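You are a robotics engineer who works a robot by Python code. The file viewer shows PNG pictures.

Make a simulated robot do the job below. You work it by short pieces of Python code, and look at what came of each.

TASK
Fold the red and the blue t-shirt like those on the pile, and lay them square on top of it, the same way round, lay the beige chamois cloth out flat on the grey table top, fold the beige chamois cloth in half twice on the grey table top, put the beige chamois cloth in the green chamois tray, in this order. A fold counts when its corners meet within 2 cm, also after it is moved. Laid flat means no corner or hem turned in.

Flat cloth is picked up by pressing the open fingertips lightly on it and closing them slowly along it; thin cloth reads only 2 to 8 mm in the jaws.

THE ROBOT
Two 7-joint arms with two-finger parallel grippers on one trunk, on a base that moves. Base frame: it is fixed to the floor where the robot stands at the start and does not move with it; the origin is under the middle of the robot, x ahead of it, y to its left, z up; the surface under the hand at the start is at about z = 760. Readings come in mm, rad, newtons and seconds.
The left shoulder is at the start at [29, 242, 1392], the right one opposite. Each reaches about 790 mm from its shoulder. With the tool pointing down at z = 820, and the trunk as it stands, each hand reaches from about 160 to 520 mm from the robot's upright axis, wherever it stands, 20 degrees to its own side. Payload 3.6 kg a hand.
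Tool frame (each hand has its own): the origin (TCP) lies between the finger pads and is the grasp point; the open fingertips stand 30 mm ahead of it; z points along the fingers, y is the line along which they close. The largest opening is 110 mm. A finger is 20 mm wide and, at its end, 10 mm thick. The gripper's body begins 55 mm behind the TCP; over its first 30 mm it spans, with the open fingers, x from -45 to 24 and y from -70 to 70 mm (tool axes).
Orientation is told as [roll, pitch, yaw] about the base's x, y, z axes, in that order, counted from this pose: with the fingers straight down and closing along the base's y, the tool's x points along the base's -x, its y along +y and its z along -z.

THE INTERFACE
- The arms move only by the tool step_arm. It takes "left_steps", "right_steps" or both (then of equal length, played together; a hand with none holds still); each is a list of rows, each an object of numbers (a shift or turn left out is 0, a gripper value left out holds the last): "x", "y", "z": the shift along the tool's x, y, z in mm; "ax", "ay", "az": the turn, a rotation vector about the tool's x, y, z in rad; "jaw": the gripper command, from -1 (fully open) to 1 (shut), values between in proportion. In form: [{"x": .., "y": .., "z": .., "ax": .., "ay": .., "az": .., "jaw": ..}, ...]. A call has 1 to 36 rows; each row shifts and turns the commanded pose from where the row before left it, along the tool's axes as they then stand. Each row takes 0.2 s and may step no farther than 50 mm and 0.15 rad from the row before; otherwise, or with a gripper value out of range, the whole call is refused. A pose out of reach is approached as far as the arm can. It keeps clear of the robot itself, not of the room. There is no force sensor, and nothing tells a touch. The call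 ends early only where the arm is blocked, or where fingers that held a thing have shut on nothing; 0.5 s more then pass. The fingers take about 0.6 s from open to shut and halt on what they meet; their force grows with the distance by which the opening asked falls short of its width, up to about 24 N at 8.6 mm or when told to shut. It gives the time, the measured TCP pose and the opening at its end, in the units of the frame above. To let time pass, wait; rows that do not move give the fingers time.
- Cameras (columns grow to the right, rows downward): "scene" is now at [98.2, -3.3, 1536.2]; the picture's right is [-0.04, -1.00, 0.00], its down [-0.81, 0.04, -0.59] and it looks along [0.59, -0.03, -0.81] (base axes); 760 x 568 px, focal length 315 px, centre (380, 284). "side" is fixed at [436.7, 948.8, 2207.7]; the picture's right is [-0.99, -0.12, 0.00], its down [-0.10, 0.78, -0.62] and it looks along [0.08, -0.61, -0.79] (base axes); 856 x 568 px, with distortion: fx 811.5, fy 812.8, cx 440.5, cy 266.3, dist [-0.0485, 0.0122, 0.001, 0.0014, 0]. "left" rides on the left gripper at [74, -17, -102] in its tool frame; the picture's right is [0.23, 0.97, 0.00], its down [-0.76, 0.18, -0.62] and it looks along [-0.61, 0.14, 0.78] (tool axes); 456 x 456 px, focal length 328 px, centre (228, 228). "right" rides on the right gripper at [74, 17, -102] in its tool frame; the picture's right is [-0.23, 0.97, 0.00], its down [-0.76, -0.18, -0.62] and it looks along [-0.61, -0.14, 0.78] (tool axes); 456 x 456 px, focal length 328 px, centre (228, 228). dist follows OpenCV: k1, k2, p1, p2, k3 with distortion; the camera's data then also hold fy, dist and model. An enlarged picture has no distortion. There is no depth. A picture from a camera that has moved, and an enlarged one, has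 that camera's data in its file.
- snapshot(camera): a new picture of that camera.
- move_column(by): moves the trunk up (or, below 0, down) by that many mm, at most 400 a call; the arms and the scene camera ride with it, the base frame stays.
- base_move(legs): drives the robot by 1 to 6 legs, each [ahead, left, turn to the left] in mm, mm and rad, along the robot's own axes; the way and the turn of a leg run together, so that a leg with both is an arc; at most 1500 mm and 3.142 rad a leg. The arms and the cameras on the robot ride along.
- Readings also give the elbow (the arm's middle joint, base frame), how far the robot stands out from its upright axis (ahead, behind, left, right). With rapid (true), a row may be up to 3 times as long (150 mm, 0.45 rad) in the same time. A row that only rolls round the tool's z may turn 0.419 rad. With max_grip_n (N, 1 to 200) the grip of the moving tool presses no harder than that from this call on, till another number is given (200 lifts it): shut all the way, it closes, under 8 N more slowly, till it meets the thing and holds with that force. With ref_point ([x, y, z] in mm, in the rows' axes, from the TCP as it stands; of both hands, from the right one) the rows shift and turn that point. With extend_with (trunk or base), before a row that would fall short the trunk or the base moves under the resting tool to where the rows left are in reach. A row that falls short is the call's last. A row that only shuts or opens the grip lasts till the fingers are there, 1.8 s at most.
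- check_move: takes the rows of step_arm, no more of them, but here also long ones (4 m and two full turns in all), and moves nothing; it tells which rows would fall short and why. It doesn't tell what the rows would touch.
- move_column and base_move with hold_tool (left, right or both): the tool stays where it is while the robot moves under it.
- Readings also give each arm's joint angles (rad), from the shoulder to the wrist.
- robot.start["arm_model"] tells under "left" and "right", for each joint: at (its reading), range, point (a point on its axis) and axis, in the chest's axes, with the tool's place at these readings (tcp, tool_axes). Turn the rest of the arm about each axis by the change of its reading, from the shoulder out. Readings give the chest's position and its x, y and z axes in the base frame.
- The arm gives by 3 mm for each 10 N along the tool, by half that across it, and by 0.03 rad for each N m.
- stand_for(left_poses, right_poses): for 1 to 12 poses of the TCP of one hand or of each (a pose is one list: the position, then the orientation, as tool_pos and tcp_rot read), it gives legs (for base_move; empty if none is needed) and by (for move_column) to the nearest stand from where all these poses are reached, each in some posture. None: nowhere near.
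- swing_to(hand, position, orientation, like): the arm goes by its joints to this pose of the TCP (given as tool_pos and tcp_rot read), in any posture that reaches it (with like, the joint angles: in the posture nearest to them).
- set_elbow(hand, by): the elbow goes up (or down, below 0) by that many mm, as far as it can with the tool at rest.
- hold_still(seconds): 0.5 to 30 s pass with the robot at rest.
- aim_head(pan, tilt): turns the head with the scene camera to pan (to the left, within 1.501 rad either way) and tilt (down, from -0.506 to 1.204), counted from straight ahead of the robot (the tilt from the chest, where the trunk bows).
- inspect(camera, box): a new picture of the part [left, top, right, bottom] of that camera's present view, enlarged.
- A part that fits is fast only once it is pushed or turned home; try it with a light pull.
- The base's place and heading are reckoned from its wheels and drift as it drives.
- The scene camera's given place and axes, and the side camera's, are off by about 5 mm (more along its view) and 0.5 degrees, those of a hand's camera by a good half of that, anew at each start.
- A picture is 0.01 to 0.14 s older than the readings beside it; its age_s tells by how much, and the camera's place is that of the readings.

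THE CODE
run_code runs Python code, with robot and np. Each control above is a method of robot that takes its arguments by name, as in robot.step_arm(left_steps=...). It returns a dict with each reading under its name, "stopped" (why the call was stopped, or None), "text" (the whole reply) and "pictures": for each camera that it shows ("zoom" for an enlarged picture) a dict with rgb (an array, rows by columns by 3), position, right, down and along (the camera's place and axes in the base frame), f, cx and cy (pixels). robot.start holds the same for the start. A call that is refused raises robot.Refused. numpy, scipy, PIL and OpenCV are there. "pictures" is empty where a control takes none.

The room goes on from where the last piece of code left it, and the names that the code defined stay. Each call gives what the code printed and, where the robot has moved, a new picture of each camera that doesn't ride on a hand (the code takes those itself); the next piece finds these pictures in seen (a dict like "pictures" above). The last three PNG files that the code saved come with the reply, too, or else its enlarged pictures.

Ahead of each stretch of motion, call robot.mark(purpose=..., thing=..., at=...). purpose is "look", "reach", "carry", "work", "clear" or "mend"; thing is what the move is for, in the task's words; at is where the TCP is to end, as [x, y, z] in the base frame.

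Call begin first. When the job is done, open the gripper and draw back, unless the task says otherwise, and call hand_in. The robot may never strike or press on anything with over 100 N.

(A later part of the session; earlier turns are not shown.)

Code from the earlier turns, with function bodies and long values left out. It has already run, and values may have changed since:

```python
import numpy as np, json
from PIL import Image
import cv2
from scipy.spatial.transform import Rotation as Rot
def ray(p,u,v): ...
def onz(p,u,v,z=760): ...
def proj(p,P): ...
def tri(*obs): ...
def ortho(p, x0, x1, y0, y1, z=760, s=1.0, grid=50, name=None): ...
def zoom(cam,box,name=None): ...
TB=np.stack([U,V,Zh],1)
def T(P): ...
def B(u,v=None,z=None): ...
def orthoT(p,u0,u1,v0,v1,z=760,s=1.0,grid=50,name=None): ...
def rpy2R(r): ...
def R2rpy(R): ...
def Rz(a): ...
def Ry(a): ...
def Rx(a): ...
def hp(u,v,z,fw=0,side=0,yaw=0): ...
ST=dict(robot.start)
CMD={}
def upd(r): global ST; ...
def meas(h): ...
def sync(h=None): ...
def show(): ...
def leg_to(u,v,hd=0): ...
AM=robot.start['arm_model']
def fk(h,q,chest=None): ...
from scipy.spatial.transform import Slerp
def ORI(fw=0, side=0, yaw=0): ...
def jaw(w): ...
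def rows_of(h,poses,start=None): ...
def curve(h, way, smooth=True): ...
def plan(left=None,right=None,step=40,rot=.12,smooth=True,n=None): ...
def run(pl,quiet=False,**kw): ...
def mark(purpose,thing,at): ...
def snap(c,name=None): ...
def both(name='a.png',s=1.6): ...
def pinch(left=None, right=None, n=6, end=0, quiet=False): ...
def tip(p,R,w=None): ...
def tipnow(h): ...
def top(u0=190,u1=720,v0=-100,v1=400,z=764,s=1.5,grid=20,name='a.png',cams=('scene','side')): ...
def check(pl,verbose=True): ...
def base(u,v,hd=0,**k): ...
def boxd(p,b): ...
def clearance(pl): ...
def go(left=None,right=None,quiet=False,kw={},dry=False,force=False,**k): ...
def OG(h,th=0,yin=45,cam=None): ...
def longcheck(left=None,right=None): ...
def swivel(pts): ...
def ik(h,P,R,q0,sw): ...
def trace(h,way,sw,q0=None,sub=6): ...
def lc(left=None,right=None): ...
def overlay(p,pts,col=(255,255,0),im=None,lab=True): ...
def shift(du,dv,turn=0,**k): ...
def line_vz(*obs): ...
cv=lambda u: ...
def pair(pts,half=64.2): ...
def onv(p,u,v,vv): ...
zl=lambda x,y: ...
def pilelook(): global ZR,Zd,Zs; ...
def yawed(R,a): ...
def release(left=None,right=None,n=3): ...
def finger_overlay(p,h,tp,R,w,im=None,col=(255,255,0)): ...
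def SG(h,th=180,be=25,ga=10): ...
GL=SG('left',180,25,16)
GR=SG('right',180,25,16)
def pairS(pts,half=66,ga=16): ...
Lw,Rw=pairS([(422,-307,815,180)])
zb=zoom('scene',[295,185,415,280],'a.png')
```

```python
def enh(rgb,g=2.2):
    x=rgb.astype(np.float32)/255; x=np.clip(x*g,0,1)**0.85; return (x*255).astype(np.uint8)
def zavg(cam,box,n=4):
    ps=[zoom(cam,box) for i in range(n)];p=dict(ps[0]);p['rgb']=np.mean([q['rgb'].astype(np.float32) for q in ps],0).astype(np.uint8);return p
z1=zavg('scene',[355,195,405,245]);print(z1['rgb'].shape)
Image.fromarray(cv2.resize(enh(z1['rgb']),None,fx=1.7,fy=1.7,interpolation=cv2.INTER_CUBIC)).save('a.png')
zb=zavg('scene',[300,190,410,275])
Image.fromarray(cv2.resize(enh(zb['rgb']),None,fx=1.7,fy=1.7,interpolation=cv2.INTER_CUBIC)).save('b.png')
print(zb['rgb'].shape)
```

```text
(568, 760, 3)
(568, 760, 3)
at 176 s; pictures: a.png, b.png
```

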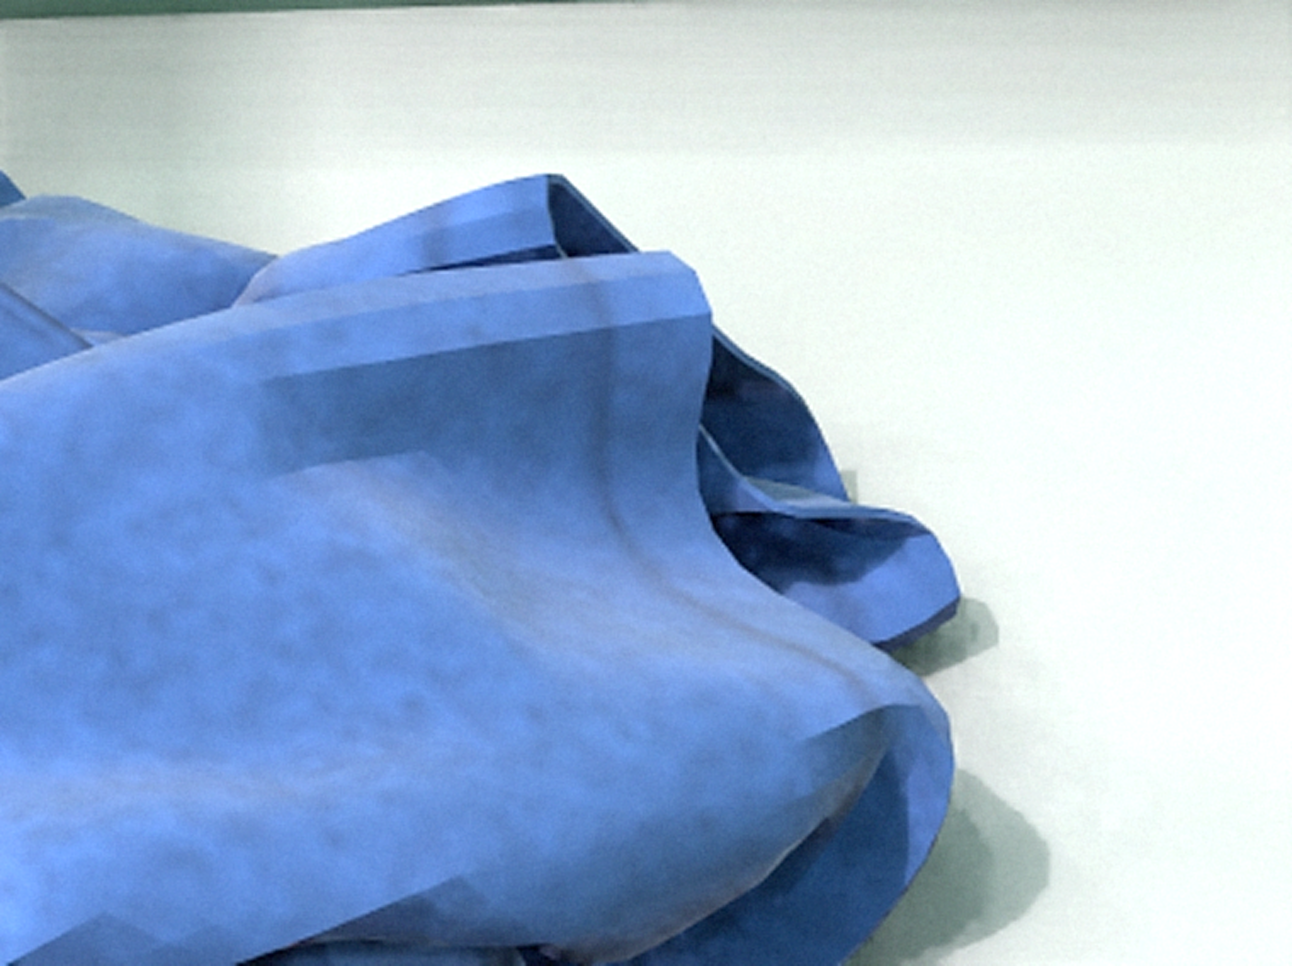

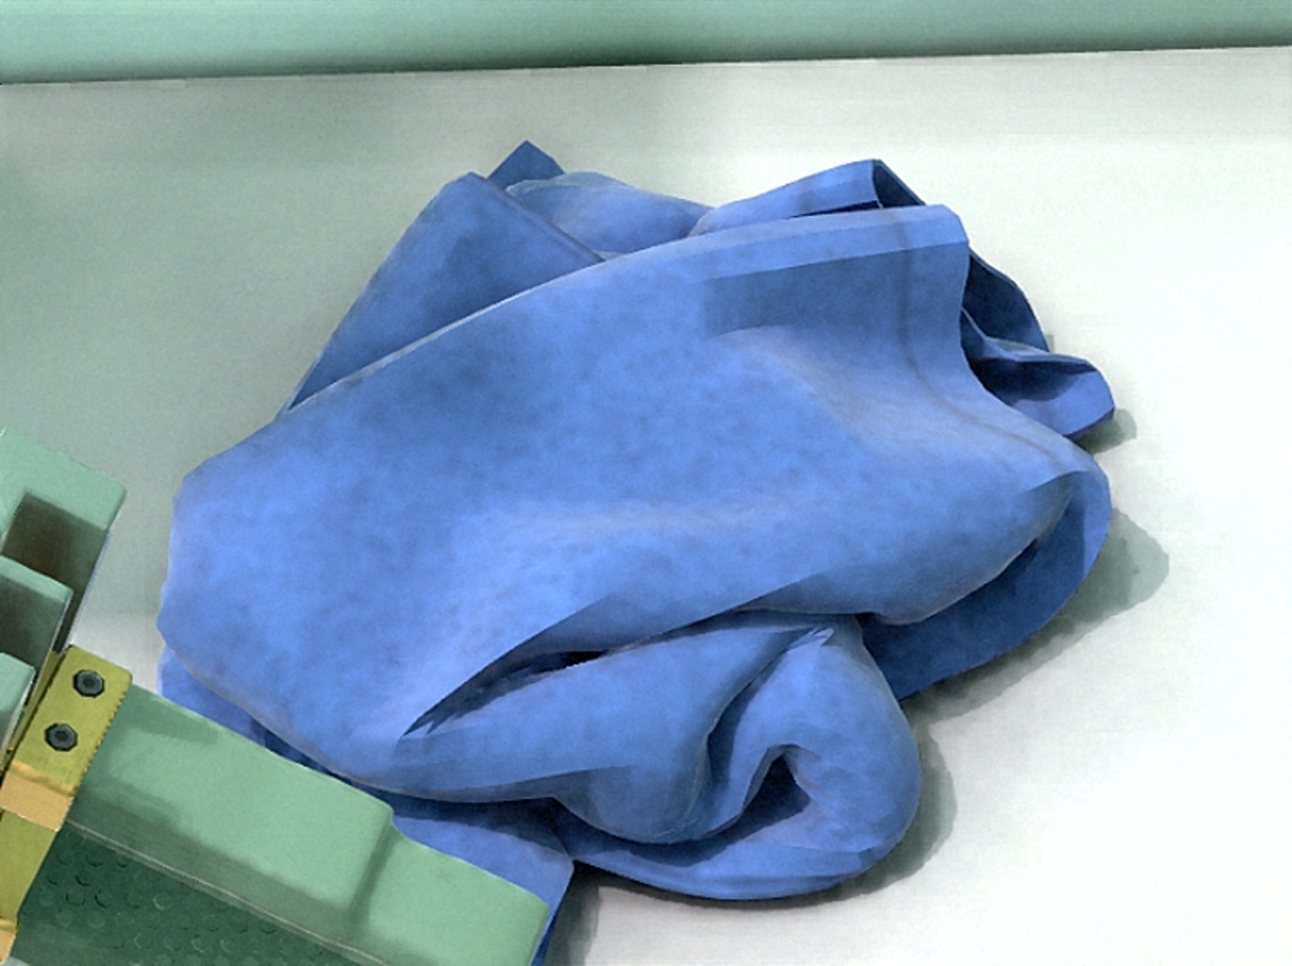

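```python
print({k:v for k,v in ST.items() if k not in('text',)})
for n_,(x,y) in dict(ridge=(945,210),sharp=(875,165),r3=(1110,400),loop=(1100,480),sl=(470,178),tipf=(527,143),near=(570,870)).items():
    print(n_,[tuple(T(onz(zb,x/1.7,y/1.7,z))) for z in(762,790,820)])
print(lc(right=[tip((500,-400,890),Slerp([0,1],Rot.from_matrix([CMD['right'][1],ORI(30,10,70)]))(.5).as_matrix()),tip((610,-310,900),ORI(30,10,70))]))
trace('right',[tip((610,-310,900),ORI(30,10,70))],swivel(fk('right',ST['right_joint angles'])[2]))
print(AM['right']['range'])
```

```text
20],
        [106, 140, 122],
        [103, 136, 120],
        ...,
        [ 58,  85,  73],
        [ 59,  86,  73],
        [ 59,  82,  71]],

       [[103, 135, 120],
        [108, 141, 122],
        [104, 137, 118],
        ...,
        [ 57,  82,  72],
        [ 56,  82,  71],
        [ 56,  81,  69]],

       [[ 99, 134, 118],
        [106, 141, 121],
        [105, 140, 122],
        ...,
        [ 60,  87,  75],
        [ 56,  84,  71],
        [ 58,  83,  71]]], shape=(568, 760, 3), dtype=uint8)}, 'right': {'position': array([ 260.8,  -88. , 1522.7]), 'right': array([ 0.2256,  0.9742, -0.0036]), 'down': array([ 0.7606, -0.1738,  0.6256]), 'along': array([ 0.6088, -0.1438, -0.7801]), 'f': 327.9, 'cx': 228.0, 'cy': 228.0, 'age_s': 0.036, 'rgb': array([[[166, 162, 126],
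        [165, 161, 125],
        [162, 158, 123],
        ...,
        [138,  58,  52],
        [139,  59,  52],
        [137,  57,  50]],

       [[167, 162, 126],
        [166, 161, 126],
        [165, 161, 125],
        ...,
        [140,  58,  54],
        [139,  57,  52],
        [139,  57,  51]],

       [[169, 163, 128],
        [167, 162, 127],
        [166, 161, 125],
        ...,
        [137,  57,  52],
        [136,  56,  51],
        [138,  58,  52]],

       ...,

       [[105, 135, 117],
        [105, 135, 117],
        [106, 135, 117],
        ...,
        [ 58,  78,  64],
        [ 56,  75,  61],
        [ 55,  74,  60]],

       [[103, 135, 115],
        [104, 134, 116],
        [105, 134, 116],
        ...,
        [ 58,  79,  65],
        [ 56,  75,  62],
        [ 55,  73,  60]],

       [[102, 132, 113],
        [103, 134, 115],
        [104, 134, 115],
        ...,
        [ 60,  81,  67],
        [ 56,  76,  63],
        [ 53,  72,  61]]], shape=(456, 456, 3), dtype=uint8)}, 'left': {'position': array([ 385.4,  196. , 1517.9]), 'right': array([-0.2352,  0.972 ,  0.002 ]), 'down': array([0.7631, 0.1833, 0.6197]), 'along': array([ 0.6019,  0.1472, -0.7848]), 'f': 327.9, 'cx': 228.0, 'cy': 228.0, 'age_s': 0.042, 'rgb': array([[[ 37,  48,  70],
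        [ 54,  60,  77],
        [ 64,  67,  77],
        ...,
        [121, 130, 131],
        [123, 131, 135],
        [125, 133, 134]],

       [[ 34,  46,  74],
        [ 52,  57,  79],
        [ 61,  65,  77],
        ...,
        [102, 108, 109],
        [112, 119, 120],
        [117, 124, 123]],

       [[ 37,  51,  84],
        [ 48,  56,  78],
        [ 56,  61,  72],
        ...,
        [ 79,  84,  84],
        [ 87,  92,  92],
        [ 96, 103, 103]],

       ...,

       [[ 60,  86,  73],
        [ 55,  82,  69],
        [ 56,  82,  69],
        ...,
        [ 89, 111,  98],
        [ 92, 113, 101],
        [ 95, 116, 106]],

       [[ 61,  87,  74],
        [ 56,  83,  70],
        [ 57,  83,  70],
        ...,
        [ 91, 111, 100],
        [ 89, 111, 100],
        [ 88, 111, 100]],

       [[ 61,  88,  75],
        [ 55,  82,  70],
        [ 54,  81,  69],
        ...,
        [ 91, 113, 100],
        [ 87, 109,  97],
        [ 89, 111,  98]]], shape=(456, 456, 3), dtype=uint8)}, 'side': {'position': array([ 436.7,  948.8, 2207.7]), 'right': array([-0.9924, -0.1231,  0.    ]), 'down': array([-0.0966,  0.7791, -0.6194]), 'along': array([ 0.0762, -0.6146, -0.7851]), 'f': 811.5, 'cx': 440.5, 'cy': 266.3, 'fy': 812.8, 'dist': array([-0.0485,  0.0122,  0.001 ,  0.0014,  0.    ]), 'model': 'radial', 'age_s': 0.023, 'rgb': array([[[165, 224, 218],
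        [165, 223, 217],
        [166, 223, 218],
        ...,
        [120, 172, 158],
        [120, 169, 158],
        [120, 169, 158]],

       [[167, 223, 218],
        [168, 224, 217],
        [168, 224, 219],
        ...,
        [121, 171, 159],
        [119, 170, 158],
        [119, 170, 159]],

       [[167, 223, 218],
        [167, 223, 217],
        [168, 224, 217],
        ...,
        [120, 170, 159],
        [119, 169, 158],
        [119, 170, 157]],

       ...,

       [[114, 159, 154],
        [113, 157, 152],
        [115, 159, 154],
        ...,
        [117, 133, 141],
        [119, 135, 144],
        [119, 135, 142]],

       [[116, 163, 156],
        [114, 160, 154],
        [116, 160, 154],
        ...,
        [119, 137, 143],
        [120, 139, 145],
        [119, 137, 144]],

       [[116, 162, 155],
        [114, 162, 155],
        [116, 161, 156],
        ...,
        [118, 135, 142],
        [121, 138, 145],
        [117, 136, 141]]], shape=(568, 856, 3), dtype=uint8)}}, 'arm_model': {'left': {'at': [2.18602, 0.6449, -1.76592, 1.49365, 2.81818, -2.22058, 1.64794], 'range': [[-1.15192, 2.96706], [-0.40143, 2.56563], [-2.56563, 2.56563], [0.03491, 2.51327], [-2.86234, 2.86234], [-2.86234, 2.86234], [-3.00197, 3.00197]], 'point': [[19.4, 173.6, 0.3], [19.4, 241.7, 0.3], [80.5, 297.9, 43.5], [240.3, 406.3, 149.6], [317.1, 357.8, 182.6], [442.8, 213.8, 225.2], [444.0, 213.8, 170.2]], 'axis': [[0.0, -1.0, 0.0], [-0.5775, 0.0, 0.8164], [-0.6524, -0.6011, -0.4616], [0.4715, 0.155, -0.8682], [-0.6419, 0.7353, -0.2173], [-0.8746, 0.059, 0.4813], [-0.0217, -0.0002, 0.9998]], 'slides': [False, False, False, False, False, False, False], 'tcp': [446.9, 213.8, 35.2], 'tool_axes': [[-0.9997, -0.0088, -0.0217], [-0.0088, 1.0, 0.0], [0.0217, 0.0002, -0.9998]]},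 'right': {'at': [2.14012, 0.54332, -1.4748, 1.89298, -1.7839, 2.20557, -2.49582], 'range': [[-1.15192, 2.96706], [-0.40143, 2.56563], [-2.56563, 2.56563], [0.03491, 2.51327], [-2.86234, 2.86234], [-2.86234, 2.86234], [-3.00197, 3.00197]], 'point': [[19.4, -173.7, 0.2], [19.4, -241.8, 0.2], [86.9, -290.2, 43.5], [255.4, -378.2, 154.8], [291.2, -295.1, 188.7], [317.4, -104.8, 226.6], [319.0, -105.0, 171.6]], 'axis': [[0.0, -1.0, 0.0], [0.5395, 0.0, -0.842], [0.7207, -0.5171, 0.4617], [-0.5787, -0.082, 0.8114], [0.1339, 0.9719, 0.1937], [-0.508, 0.6879, -0.5184], [0.0288, -0.0049, -0.9996]], 'slides': [False, False, False, False, False, False, False], 'tcp': [322.9, -105.7, 36.7], 'tool_axes': [[-0.9996, -0.0022, -0.0288], [-0.0021, 1.0, -0.005], [0.0288, -0.0049, -0.9996]]}}, "left joints allow a turn about the tool's z of": [4.189, -2.793], "right joints allow a turn about the tool's z of": [2.618, -4.014], 'right hand out of reach, approached as far as the arm can': "row 3 (row 3: the arm would meet the robot's body; short by 11.0 mm and 0.017 rad)", 'stopped in leg 1': "the robot was blocked (the scanner: something stands in an arm's way); the commanded pose is now the measured one"}
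ridge [(np.float64(723.7), np.float64(-274.4), np.float64(762.0)), (np.float64(690.7), np.float64(-273.1), np.float64(790.0)), (np.float64(655.4), np.float64(-271.8), np.float64(820.0))]
sharp [(np.float64(739.8), np.float64(-258.8), np.float64(762.0)), (np.float64(706.0), np.float64(-258.4), np.float64(790.0)), (np.float64(669.7), np.float64(-257.9), np.float64(820.0))]
r3 [(np.float64(660.4), np.float64(-308.1), np.float64(762.0)), (np.float64(630.7), np.float64(-305.1), np.float64(790.0)), (np.float64(598.8), np.float64(-301.9), np.float64(820.0))]
loop [(np.float64(636.0), np.float64(-304.4), np.float64(762.0)), (np.float64(607.5), np.float64(-301.7), np.float64(790.0)), (np.float64(577.0), np.float64(-298.7), np.float64(820.0))]
sl [(np.float64(738.3), np.float64(-165.7), np.float64(762.0)), (np.float64(704.5), np.float64(-170.1), np.float64(790.0)), (np.float64(668.4), np.float64(-174.8), np.float64(820.0))]
tipf [(np.float64(750.2), np.float64(-178.4), np.float64(762.0)), (np.float64(715.8), np.float64(-182.1), np.float64(790.0)), (np.float64(679.0), np.float64(-186.1), np.float64(820.0))]
near [(np.float64(531.9), np.float64(-194.2), np.float64(762.0)), (np.float64(508.8), np.float64(-197.1), np.float64(790.0)), (np.float64(484.0), np.float64(-200.2), np.float64(820.0))]
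every row is in reach
0 [ 1.23  0.19 -0.9   1.24  1.12 -1.64  0.08] 0 [ 283.5 -524.  1023.4]
[[-1.15192, 2.96706], [-0.40143, 2.56563], [-2.56563, 2.56563], [0.03491, 2.51327], [-2.86234, 2.86234], [-2.86234, 2.86234], [-3.00197, 3.00197]]
at 176 s; pictures: scene, side
```

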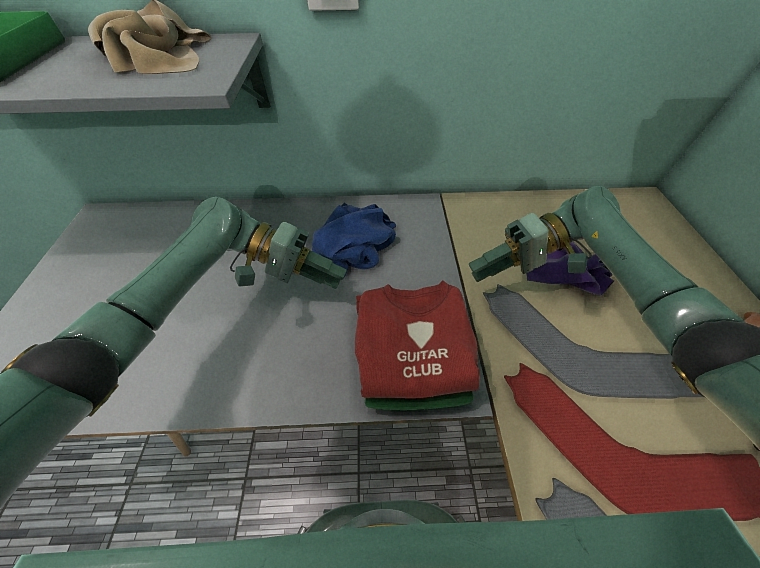

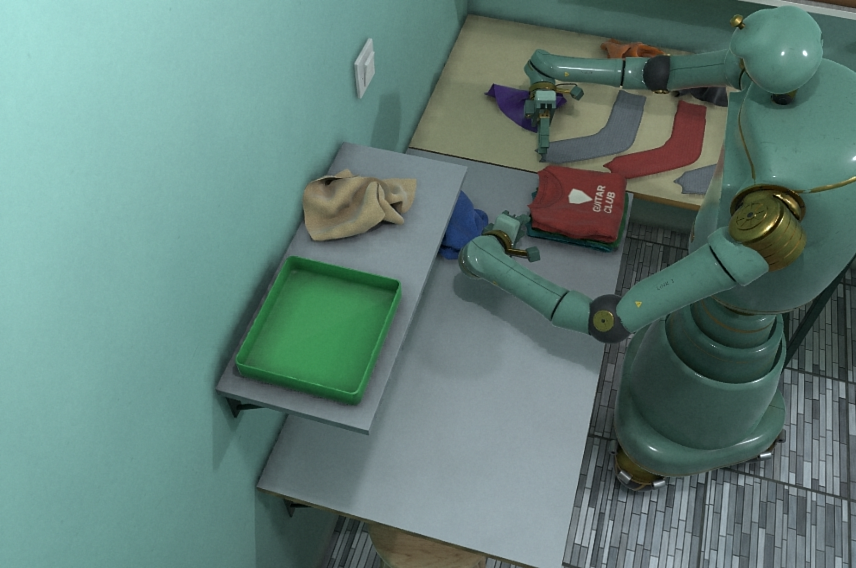

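```python
def mid(Ra,Rb,t=.5): return Slerp([0,1],Rot.from_matrix([Ra,Rb]))(t).as_matrix()
RR_=ORI(33,12,75);RL_=ORI(38,-12,-70)
mark('reach','blue t-shirt',(670,-275,820))
go(right=[tip((510,-400,880),mid(CMD['right'][1],RR_),32),tip((625,-305,885),RR_,40)],
   left=[tip((470,-170,872),mid(CMD['left'][1],RL_),32),tip((545,-160,885),RL_,40)])
L,Rr=both('a.png')
print(Rr['position']@TB,L['position']@TB)
```

```text
left tcp [ 525.7 -156.5  908.3] cmd [ 526.5 -155.1  908.1] open 41.3 elbow [239.2 102.2 993.2] q [1.091, 0.426, -1.03, 1.702, 0.997, -1.581, 0.337]
right tcp [ 609.  -309.7  909.8] cmd [ 608.7 -310.2  909.6] open 38.8 elbow [ 276.2 -511.2 1007.9] q [1.169, 0.148, -0.824, 1.185, 0.984, -1.525, -0.094]
t 179.8 stopped None base [ -76.8 -251.7] 0.74 chest [ -18.3 -248.  1162.8]
[ 523.72507514 -388.75460856  961.5       ] [429.90150966 -83.18985509 948.5       ]
at 180 s; pictures: scene, side, a.png
```

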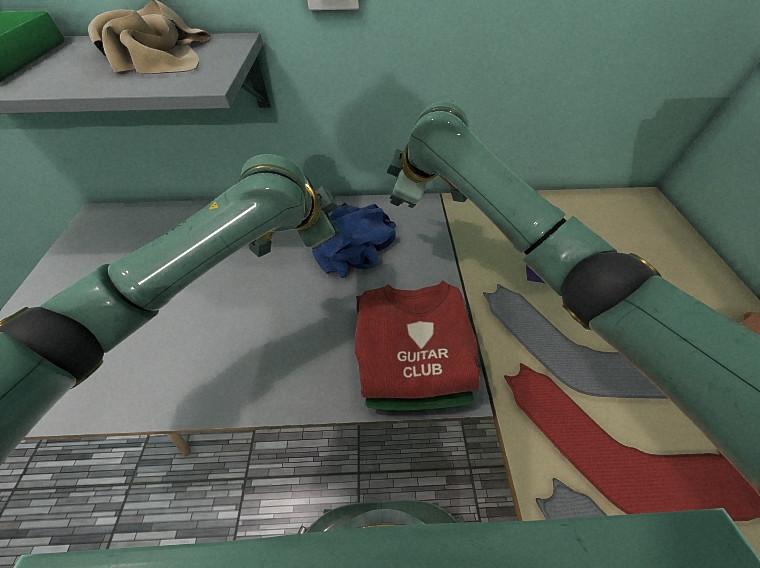

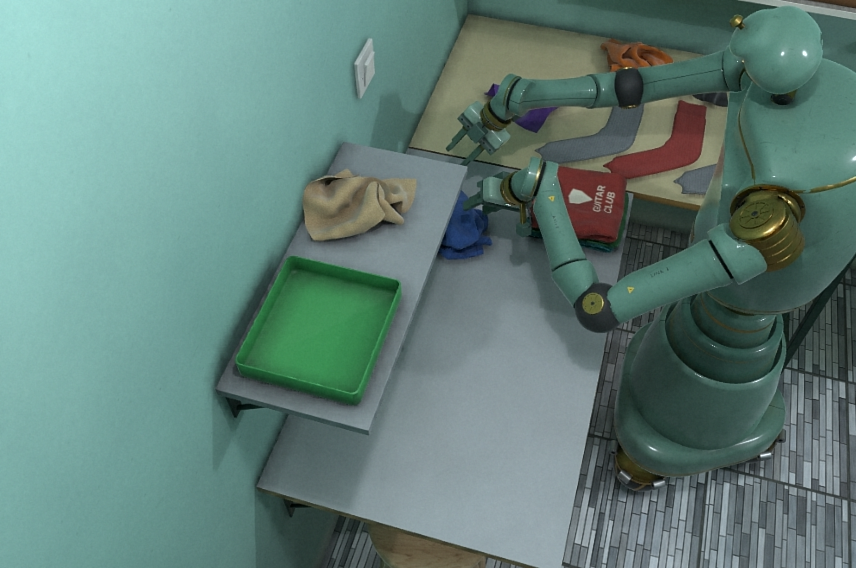

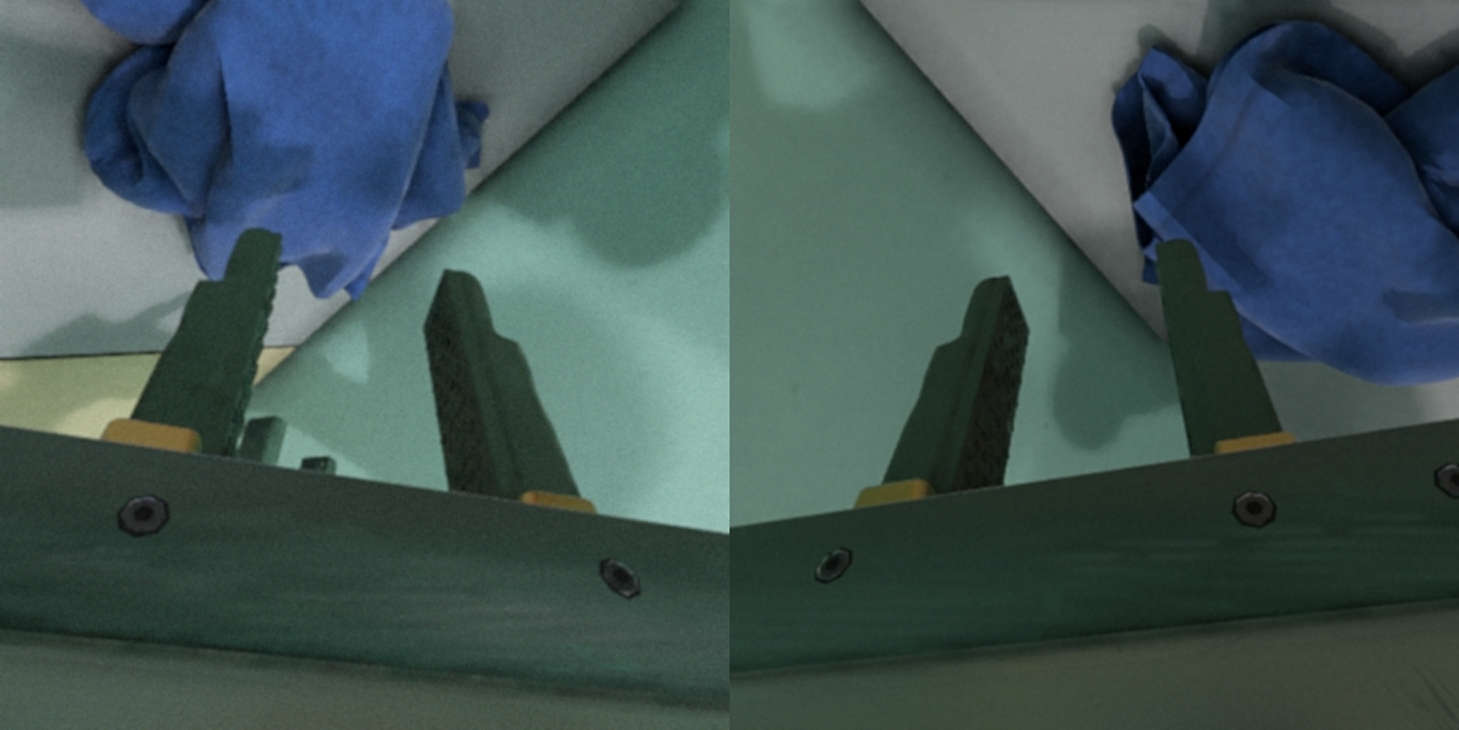

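```python
zr=zavg('right',[225,0,405,180])
Image.fromarray(cv2.resize(enh(zr['rgb'],2.4),None,fx=2.2,fy=2.2,interpolation=cv2.INTER_CUBIC)).save('a.png')
zb=zavg('scene',[300,195,410,285])
Image.fromarray(cv2.resize(enh(zb['rgb']),None,fx=1.7,fy=1.7,interpolation=cv2.INTER_CUBIC)).save('b.png')
zl=zavg('left',[40,0,320,200])
Image.fromarray(cv2.resize(enh(zl['rgb'],1.6),None,fx=2.2,fy=2.2,interpolation=cv2.INTER_CUBIC)).save('c.png')
```

```text
at 180 s; pictures: a.png, b.png, c.png
```

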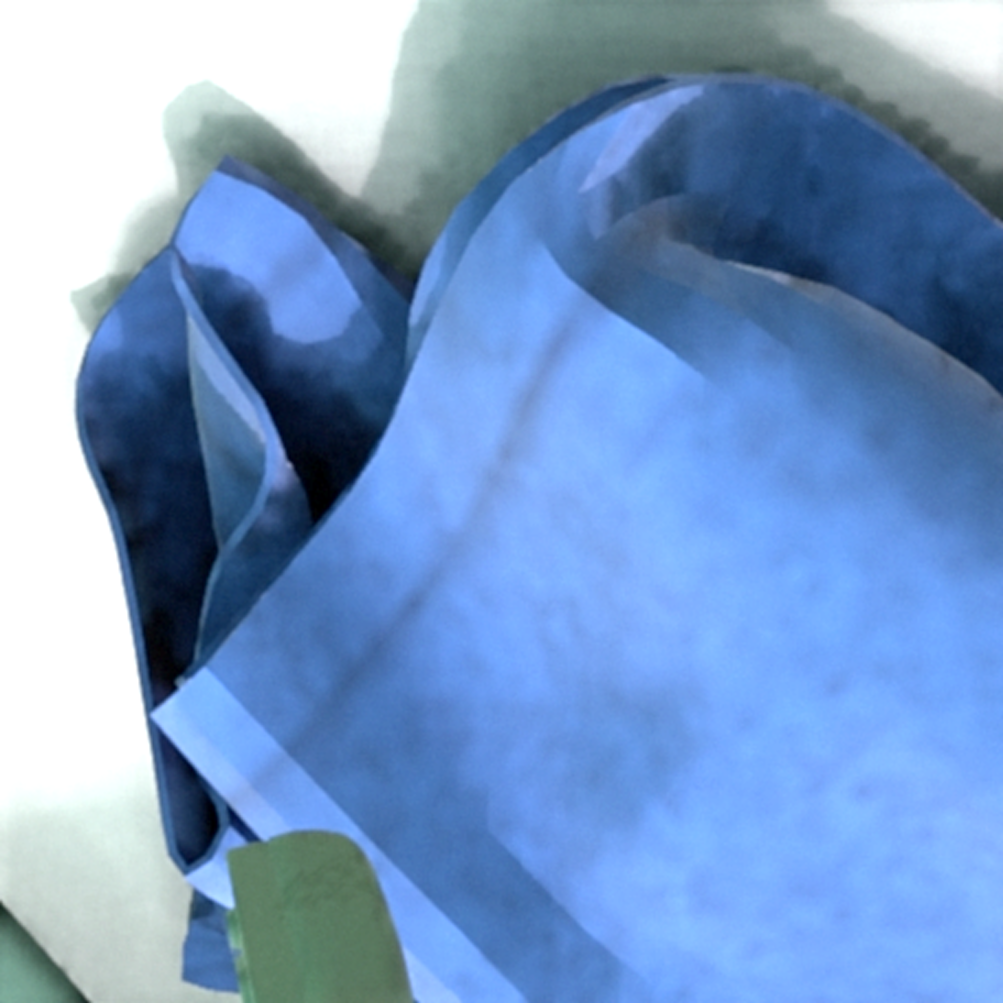

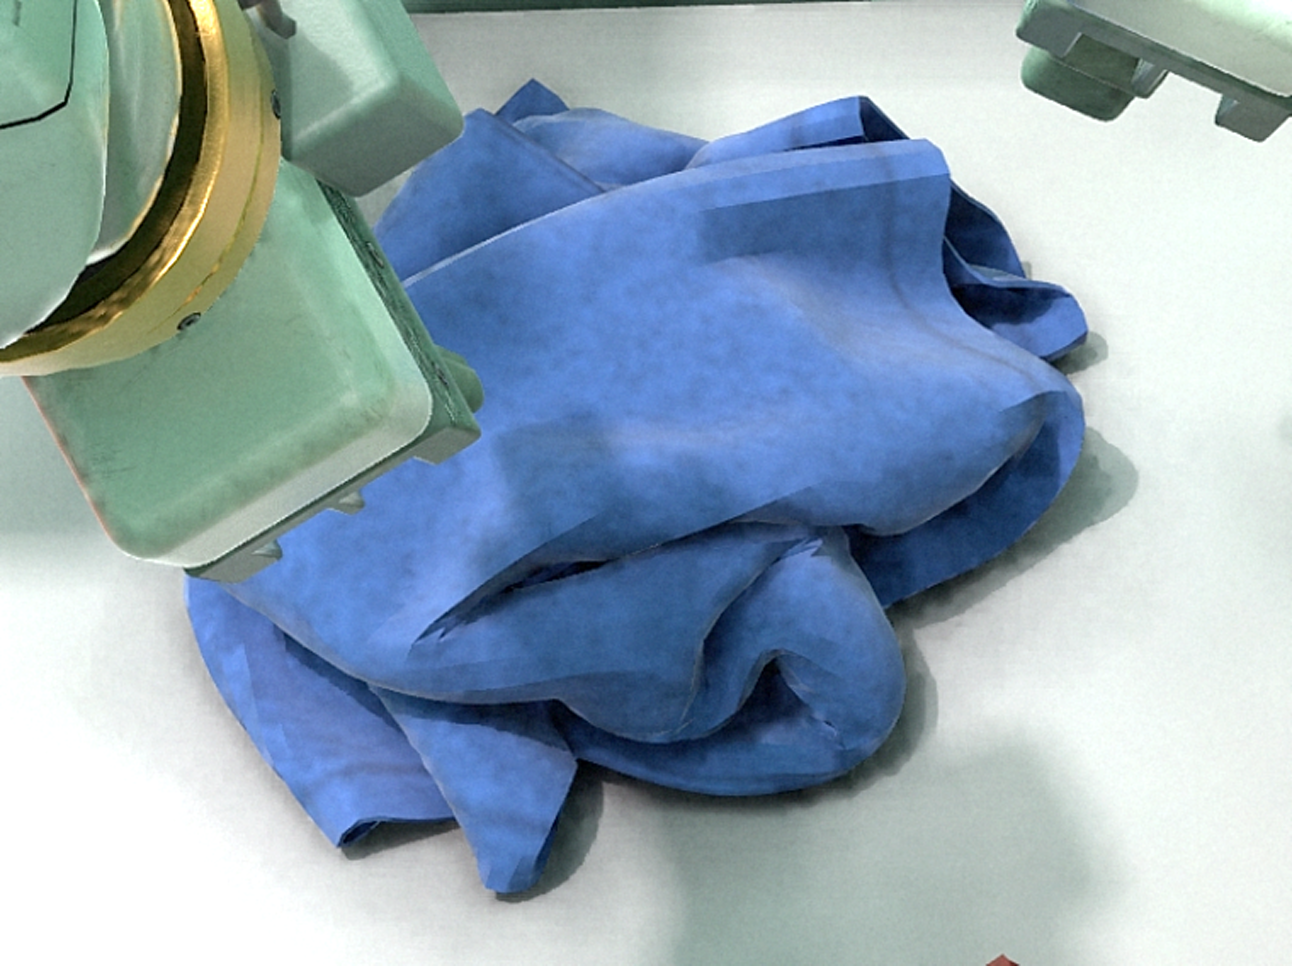

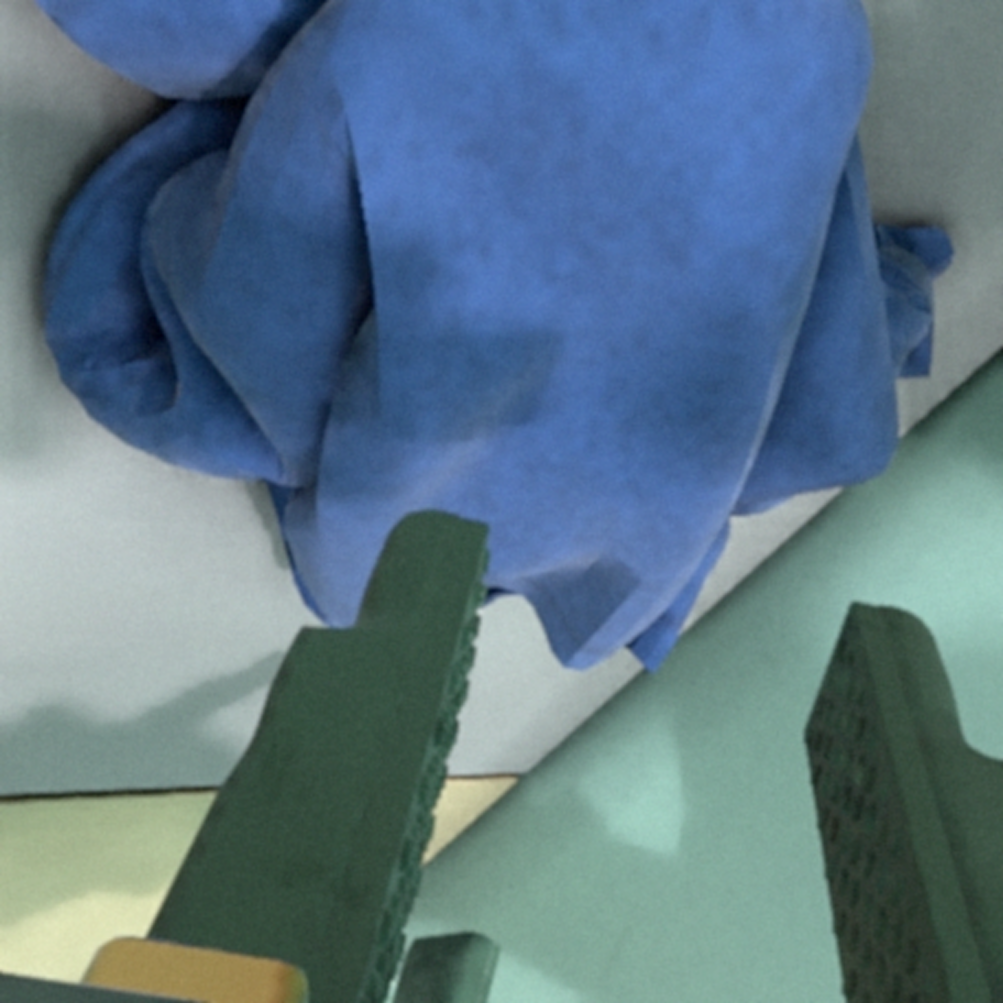

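```python
def triT(*o):
    X,r=tri(*o);return T(X),r
for n_,a,b in [('corner',(222,160),(1085,338)),('join',(173,248),(1068,292)),('ridge',(152,715),(925,140)),('ridge2',(208,667),(948,176)),('sharp',(180,865),(862,97)),('seam',(410,300),(1045,360)),('in',(275,462),(970,272))]:
    print(n_,triT((zr,a[0]/2.2,a[1]/2.2),(zb,b[0]/1.7,b[1]/1.7)))
print('far sleeve',triT((zl,948/2.2,232/2.2),(zb,533/1.7,79/1.7)))
print('sleeve near',T(onz(zb,343/1.7,846/1.7,765)))
```

```text
corner (array([ 652.5, -307.5,  765. ]), [0.1, 0.1])
join (array([ 658.7, -303.8,  772.9]), [0.4, 0.4])
ridge (array([ 664.8, -271.2,  813.4]), [0.2, 0.2])
ridge2 (array([ 653.8, -275.8,  812.7]), [0.3, 0.3])
sharp (array([ 663.9, -257.6,  826. ]), [0.0, 0.0])
seam (array([ 626. , -295.7,  785.4]), [1.2, 1.2])
in (array([ 652.4, -281.1,  785.3]), [0.4, 0.4])
far sleeve (array([ 839.8, -170.4,  679.5]), [8.2, 8.2])
sleeve near [ 510.4 -148.2  765. ]
at 180 s; pictures: none, as the robot has not moved
```

```python
zr2=dict(zr);zr2['rgb']=enh(zr['rgb'],2.4);zb2=dict(zb);zb2['rgb']=enh(zb['rgb'],2.2)
Image.fromarray(np.hstack([orthoT(zr2,590,710,-350,-250,z=766,s=7,grid=10),orthoT(zb2,590,710,-350,-250,z=766,s=7,grid=10)])).save('a.png')
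for n_,a,b in [('loop',(690,80),(1083,420)),('loopb',(560,150),(1058,378)),('outer',(78,385),(1010,240)),('x',(350,495),(950,295))]:
    print(n_,triT((zr,a[0]/2.2,a[1]/2.2),(zb,b[0]/1.7,b[1]/1.7)))
for R in [ORI(30,25,75),ORI(20,35,90),ORI(30,20,45),ORI(35,15,0),ORI(25,30,0),ORI(25,30,30)]:
    print(lc(right=[tip((650,-301,761),R)]), (R.T@TB).round(2).tolist())
```

```text
loop (array([ 593.9, -304.9,  792.6]), [4.2, 4.2])
loopb (array([ 609.4, -301. ,  788.8]), [5.1, 5.1])
outer (array([ 683.1, -291.4,  768.8]), [1.0, 1.0])
x (array([ 643.2, -276. ,  787.8]), [0.2, 0.2])
every row is in reach [[-0.22, -0.82, -0.53], [-0.84, 0.44, -0.33], [0.5, 0.37, -0.78]]
right hand would fall short: row 1 (row 1: the arm is stretched; short by 18.0 mm and 0.052 rad; the last pose is in reach with the trunk moved by -100.0 mm) [[-0.0, -0.82, -0.57], [-0.94, 0.2, -0.28], [0.34, 0.54, -0.77]]
every row is in reach [[-0.61, -0.54, -0.57], [-0.61, 0.79, -0.09], [0.5, 0.3, -0.81]]
every row is in reach [[-0.82, 0.15, -0.55], [0.0, 0.97, 0.26], [0.57, 0.21, -0.79]]
every row is in reach [[-0.91, 0.21, -0.37], [-0.0, 0.87, 0.5], [0.42, 0.45, -0.78]]
every row is in reach [[-0.78, -0.25, -0.57], [-0.45, 0.86, 0.25], [0.42, 0.45, -0.78]]
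at 180 s; pictures: scene, side, a.png
```

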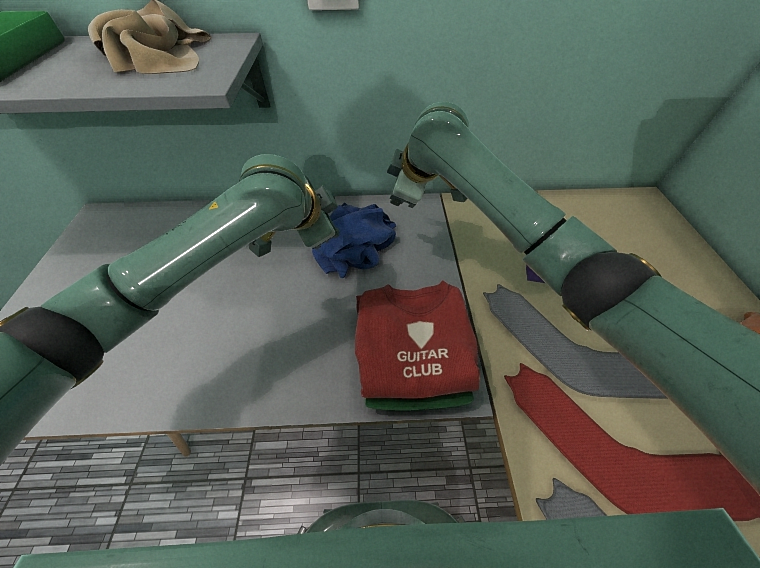

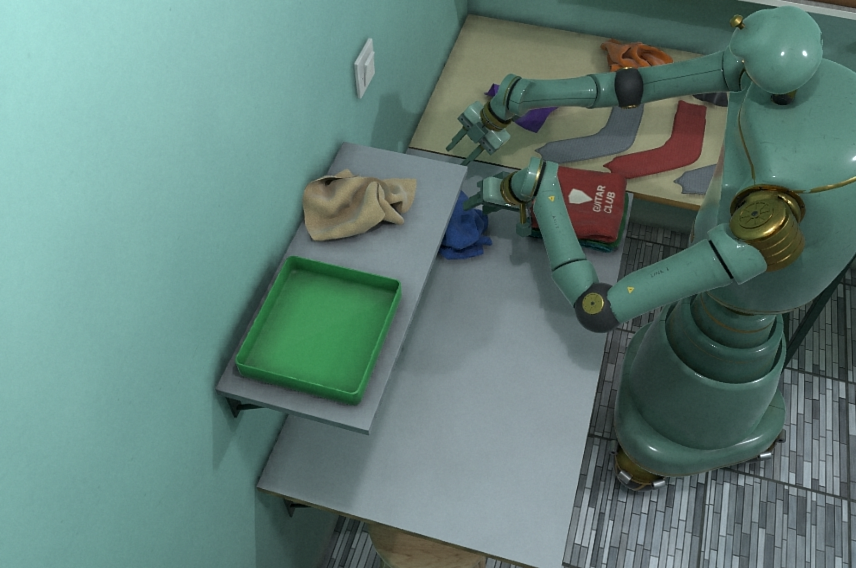

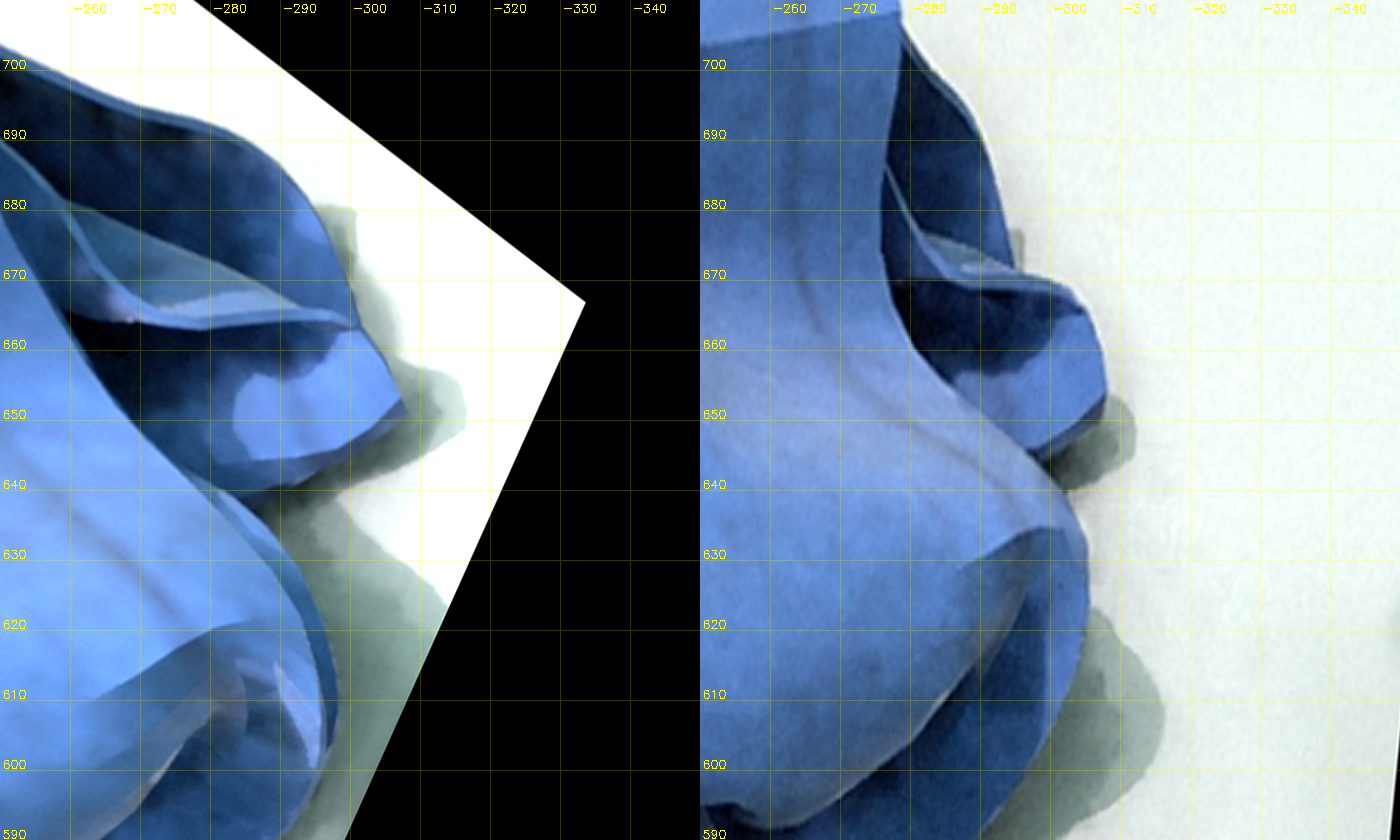

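```python
RG=ORI(28,22,90);print((RG.T@TB).round(2))
def lowest(R,w):
    return min(((R@np.array([x,s*y,0]))[2]) for x in(-10,10) for s in(1,-1) for y in(w/2,w/2+10))
print(lowest(RG,34),lowest(RG,0))
print(lc(right=[tip((655,-293,773),RG),tip((648,-292,766),RG)]))
mark('reach','blue t-shirt',(642,-302,795))
go(right=[tip((648,-325,825),mid(RR_,RG,.7),36),tip((654,-328,781),RG,34)])
Rr=snap('right');im=finger_overlay(Rr,'right',(655,-294,773),RG,34,im=enh(Rr['rgb'],1.8));im=finger_overlay(Rr,'right',tipnow('right'),RG,34,im=im,col=(255,0,0))
Image.fromarray(cv2.resize(im,None,fx=2.5,fy=2.5,interpolation=cv2.INTER_CUBIC)).save('a.png')
```

```text
[[-0.   -0.93 -0.37]
 [-0.88  0.18 -0.44]
 [ 0.47  0.33 -0.82]]
-15.498800170378646 -8.098930466092279
every row is in reach
left tcp [ 525.6 -156.6  908.6] cmd [ 526.5 -155.1  908.1] open 41.3 elbow [240.4 102.2 992.8] q [1.091, 0.426, -1.03, 1.702, 0.997, -1.581, 0.337]
right tcp [ 639.5 -337.5  805.4] cmd [ 639.9 -337.9  805.6] open 33.9 elbow [ 278.5 -488.6 1010.9] q [1.182, 0.073, -0.789, 0.63, 1.134, -1.042, -0.883]
t 180.9 stopped None base [ -76.7 -251.7] 0.74 chest [ -18.4 -248.1 1162.9]
at 181 s; pictures: scene, side, a.png
```

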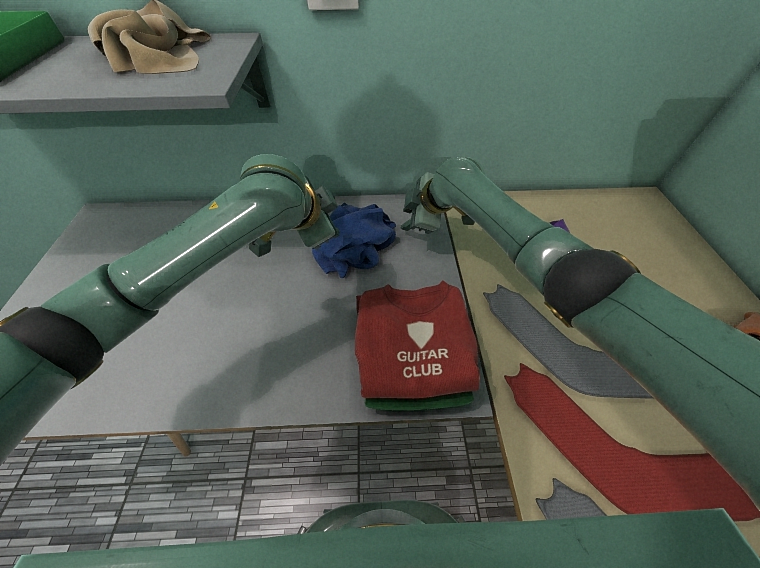

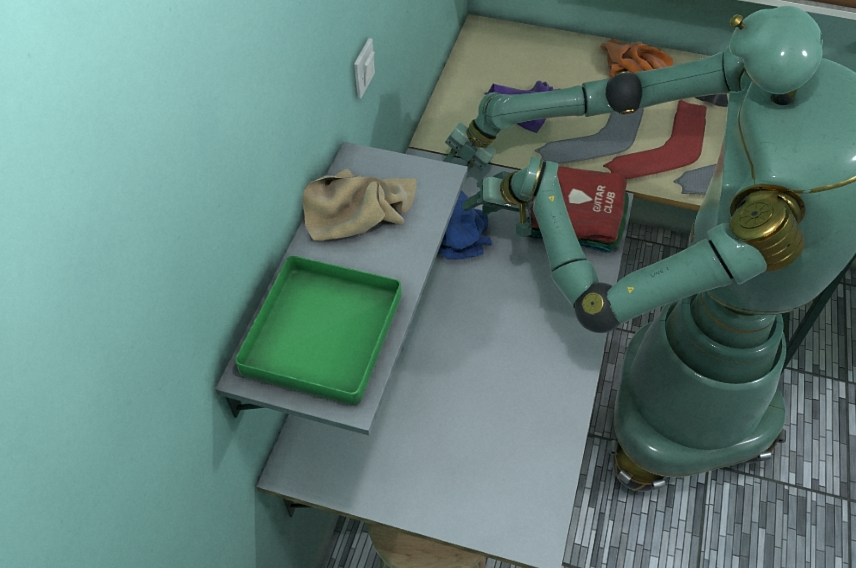

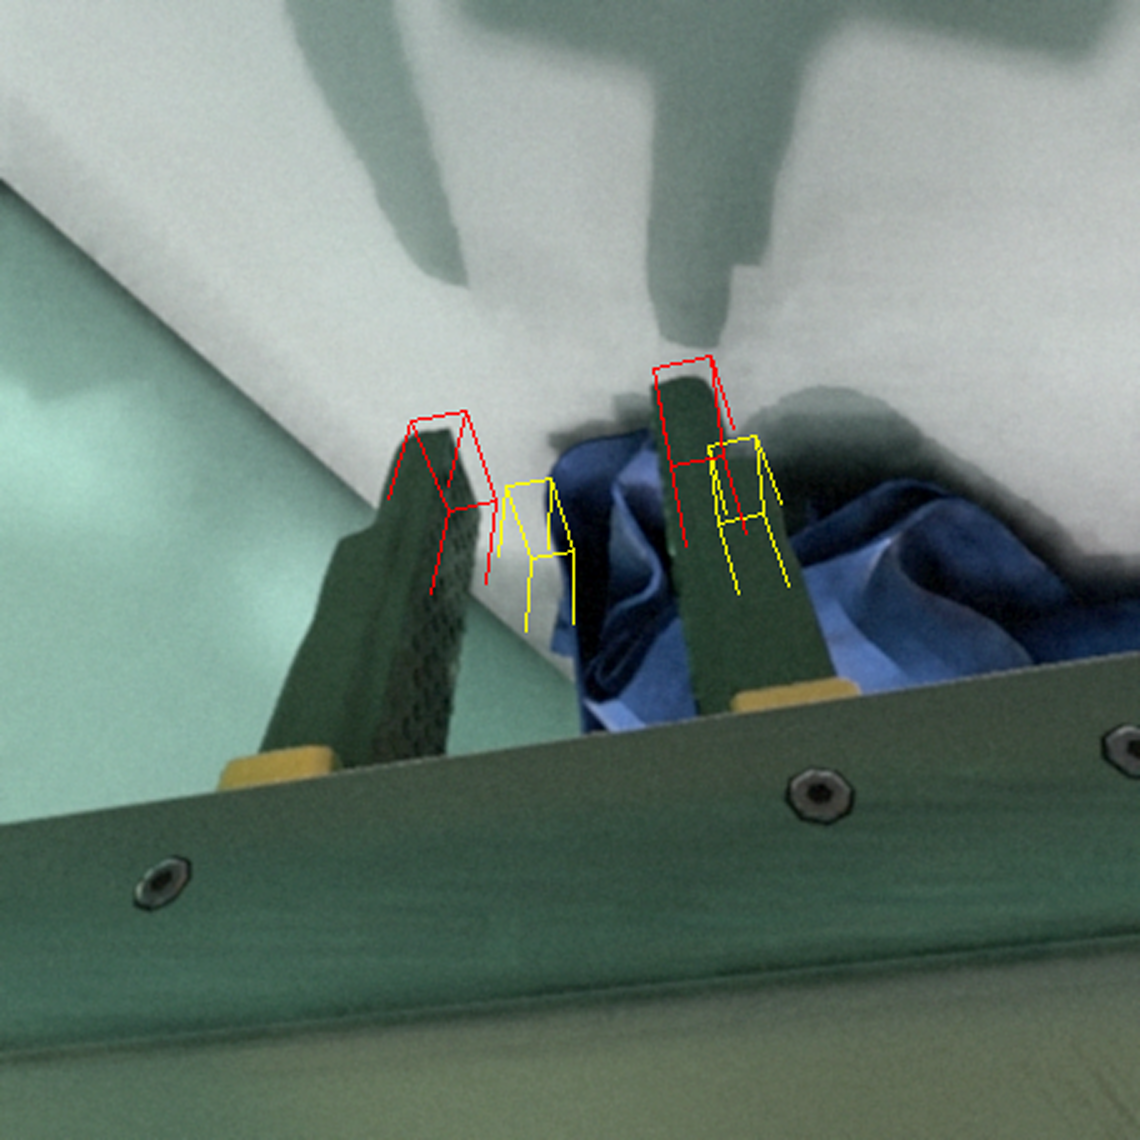

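```python
go(right=[tip((654,-312,774),RG,34),tip((654,-292,773),RG,34)],step=20,quiet=True)
pinch(right=tip((646,-290,766),RG)[0],n=5)
print(ST['right_opening'])
mark('carry','blue t-shirt',(610,-320,900))
go(right=[tip((645,-305,800),RG,0),tip((635,-320,860),RG,0)],step=30)
L,Rr=both('a.png')
```

```text
left tcp [ 525.6 -156.5  908.4] cmd [ 526.5 -155.1  908.1] open 41.3 elbow [239.4 102.2 992.9] q [1.091, 0.426, -1.03, 1.702, 0.997, -1.581, 0.337]
right tcp [ 631.8 -300.2  790.3] cmd [ 631.9 -299.9  790.6] open 1.8 elbow [ 278.5 -460.1 1011.9] q [1.183, -0.016, -0.813, 0.546, 1.073, -0.969, -0.866]
t 183.3 stopped None base [ -76.8 -251.7] 0.74 chest [ -18.4 -248.  1162.9]
1.8
left tcp [ 525.7 -156.4  908.3] cmd [ 526.5 -155.1  908.1] open 41.3 elbow [239.4 102.2 992.9] q [1.091, 0.426, -1.03, 1.702, 0.997, -1.581, 0.337]
right tcp [ 620.5 -330.1  884.6] cmd [ 620.9 -329.9  884.6] open 1.8 elbow [ 274.9 -523.6 1008. ] q [1.164, 0.183, -0.766, 1.042, 1.155, -1.367, -0.545]
t 184.7 stopped None base [ -76.8 -251.7] 0.74 chest [ -18.4 -248.  1162.8]
at 185 s; pictures: scene, side, a.png
```

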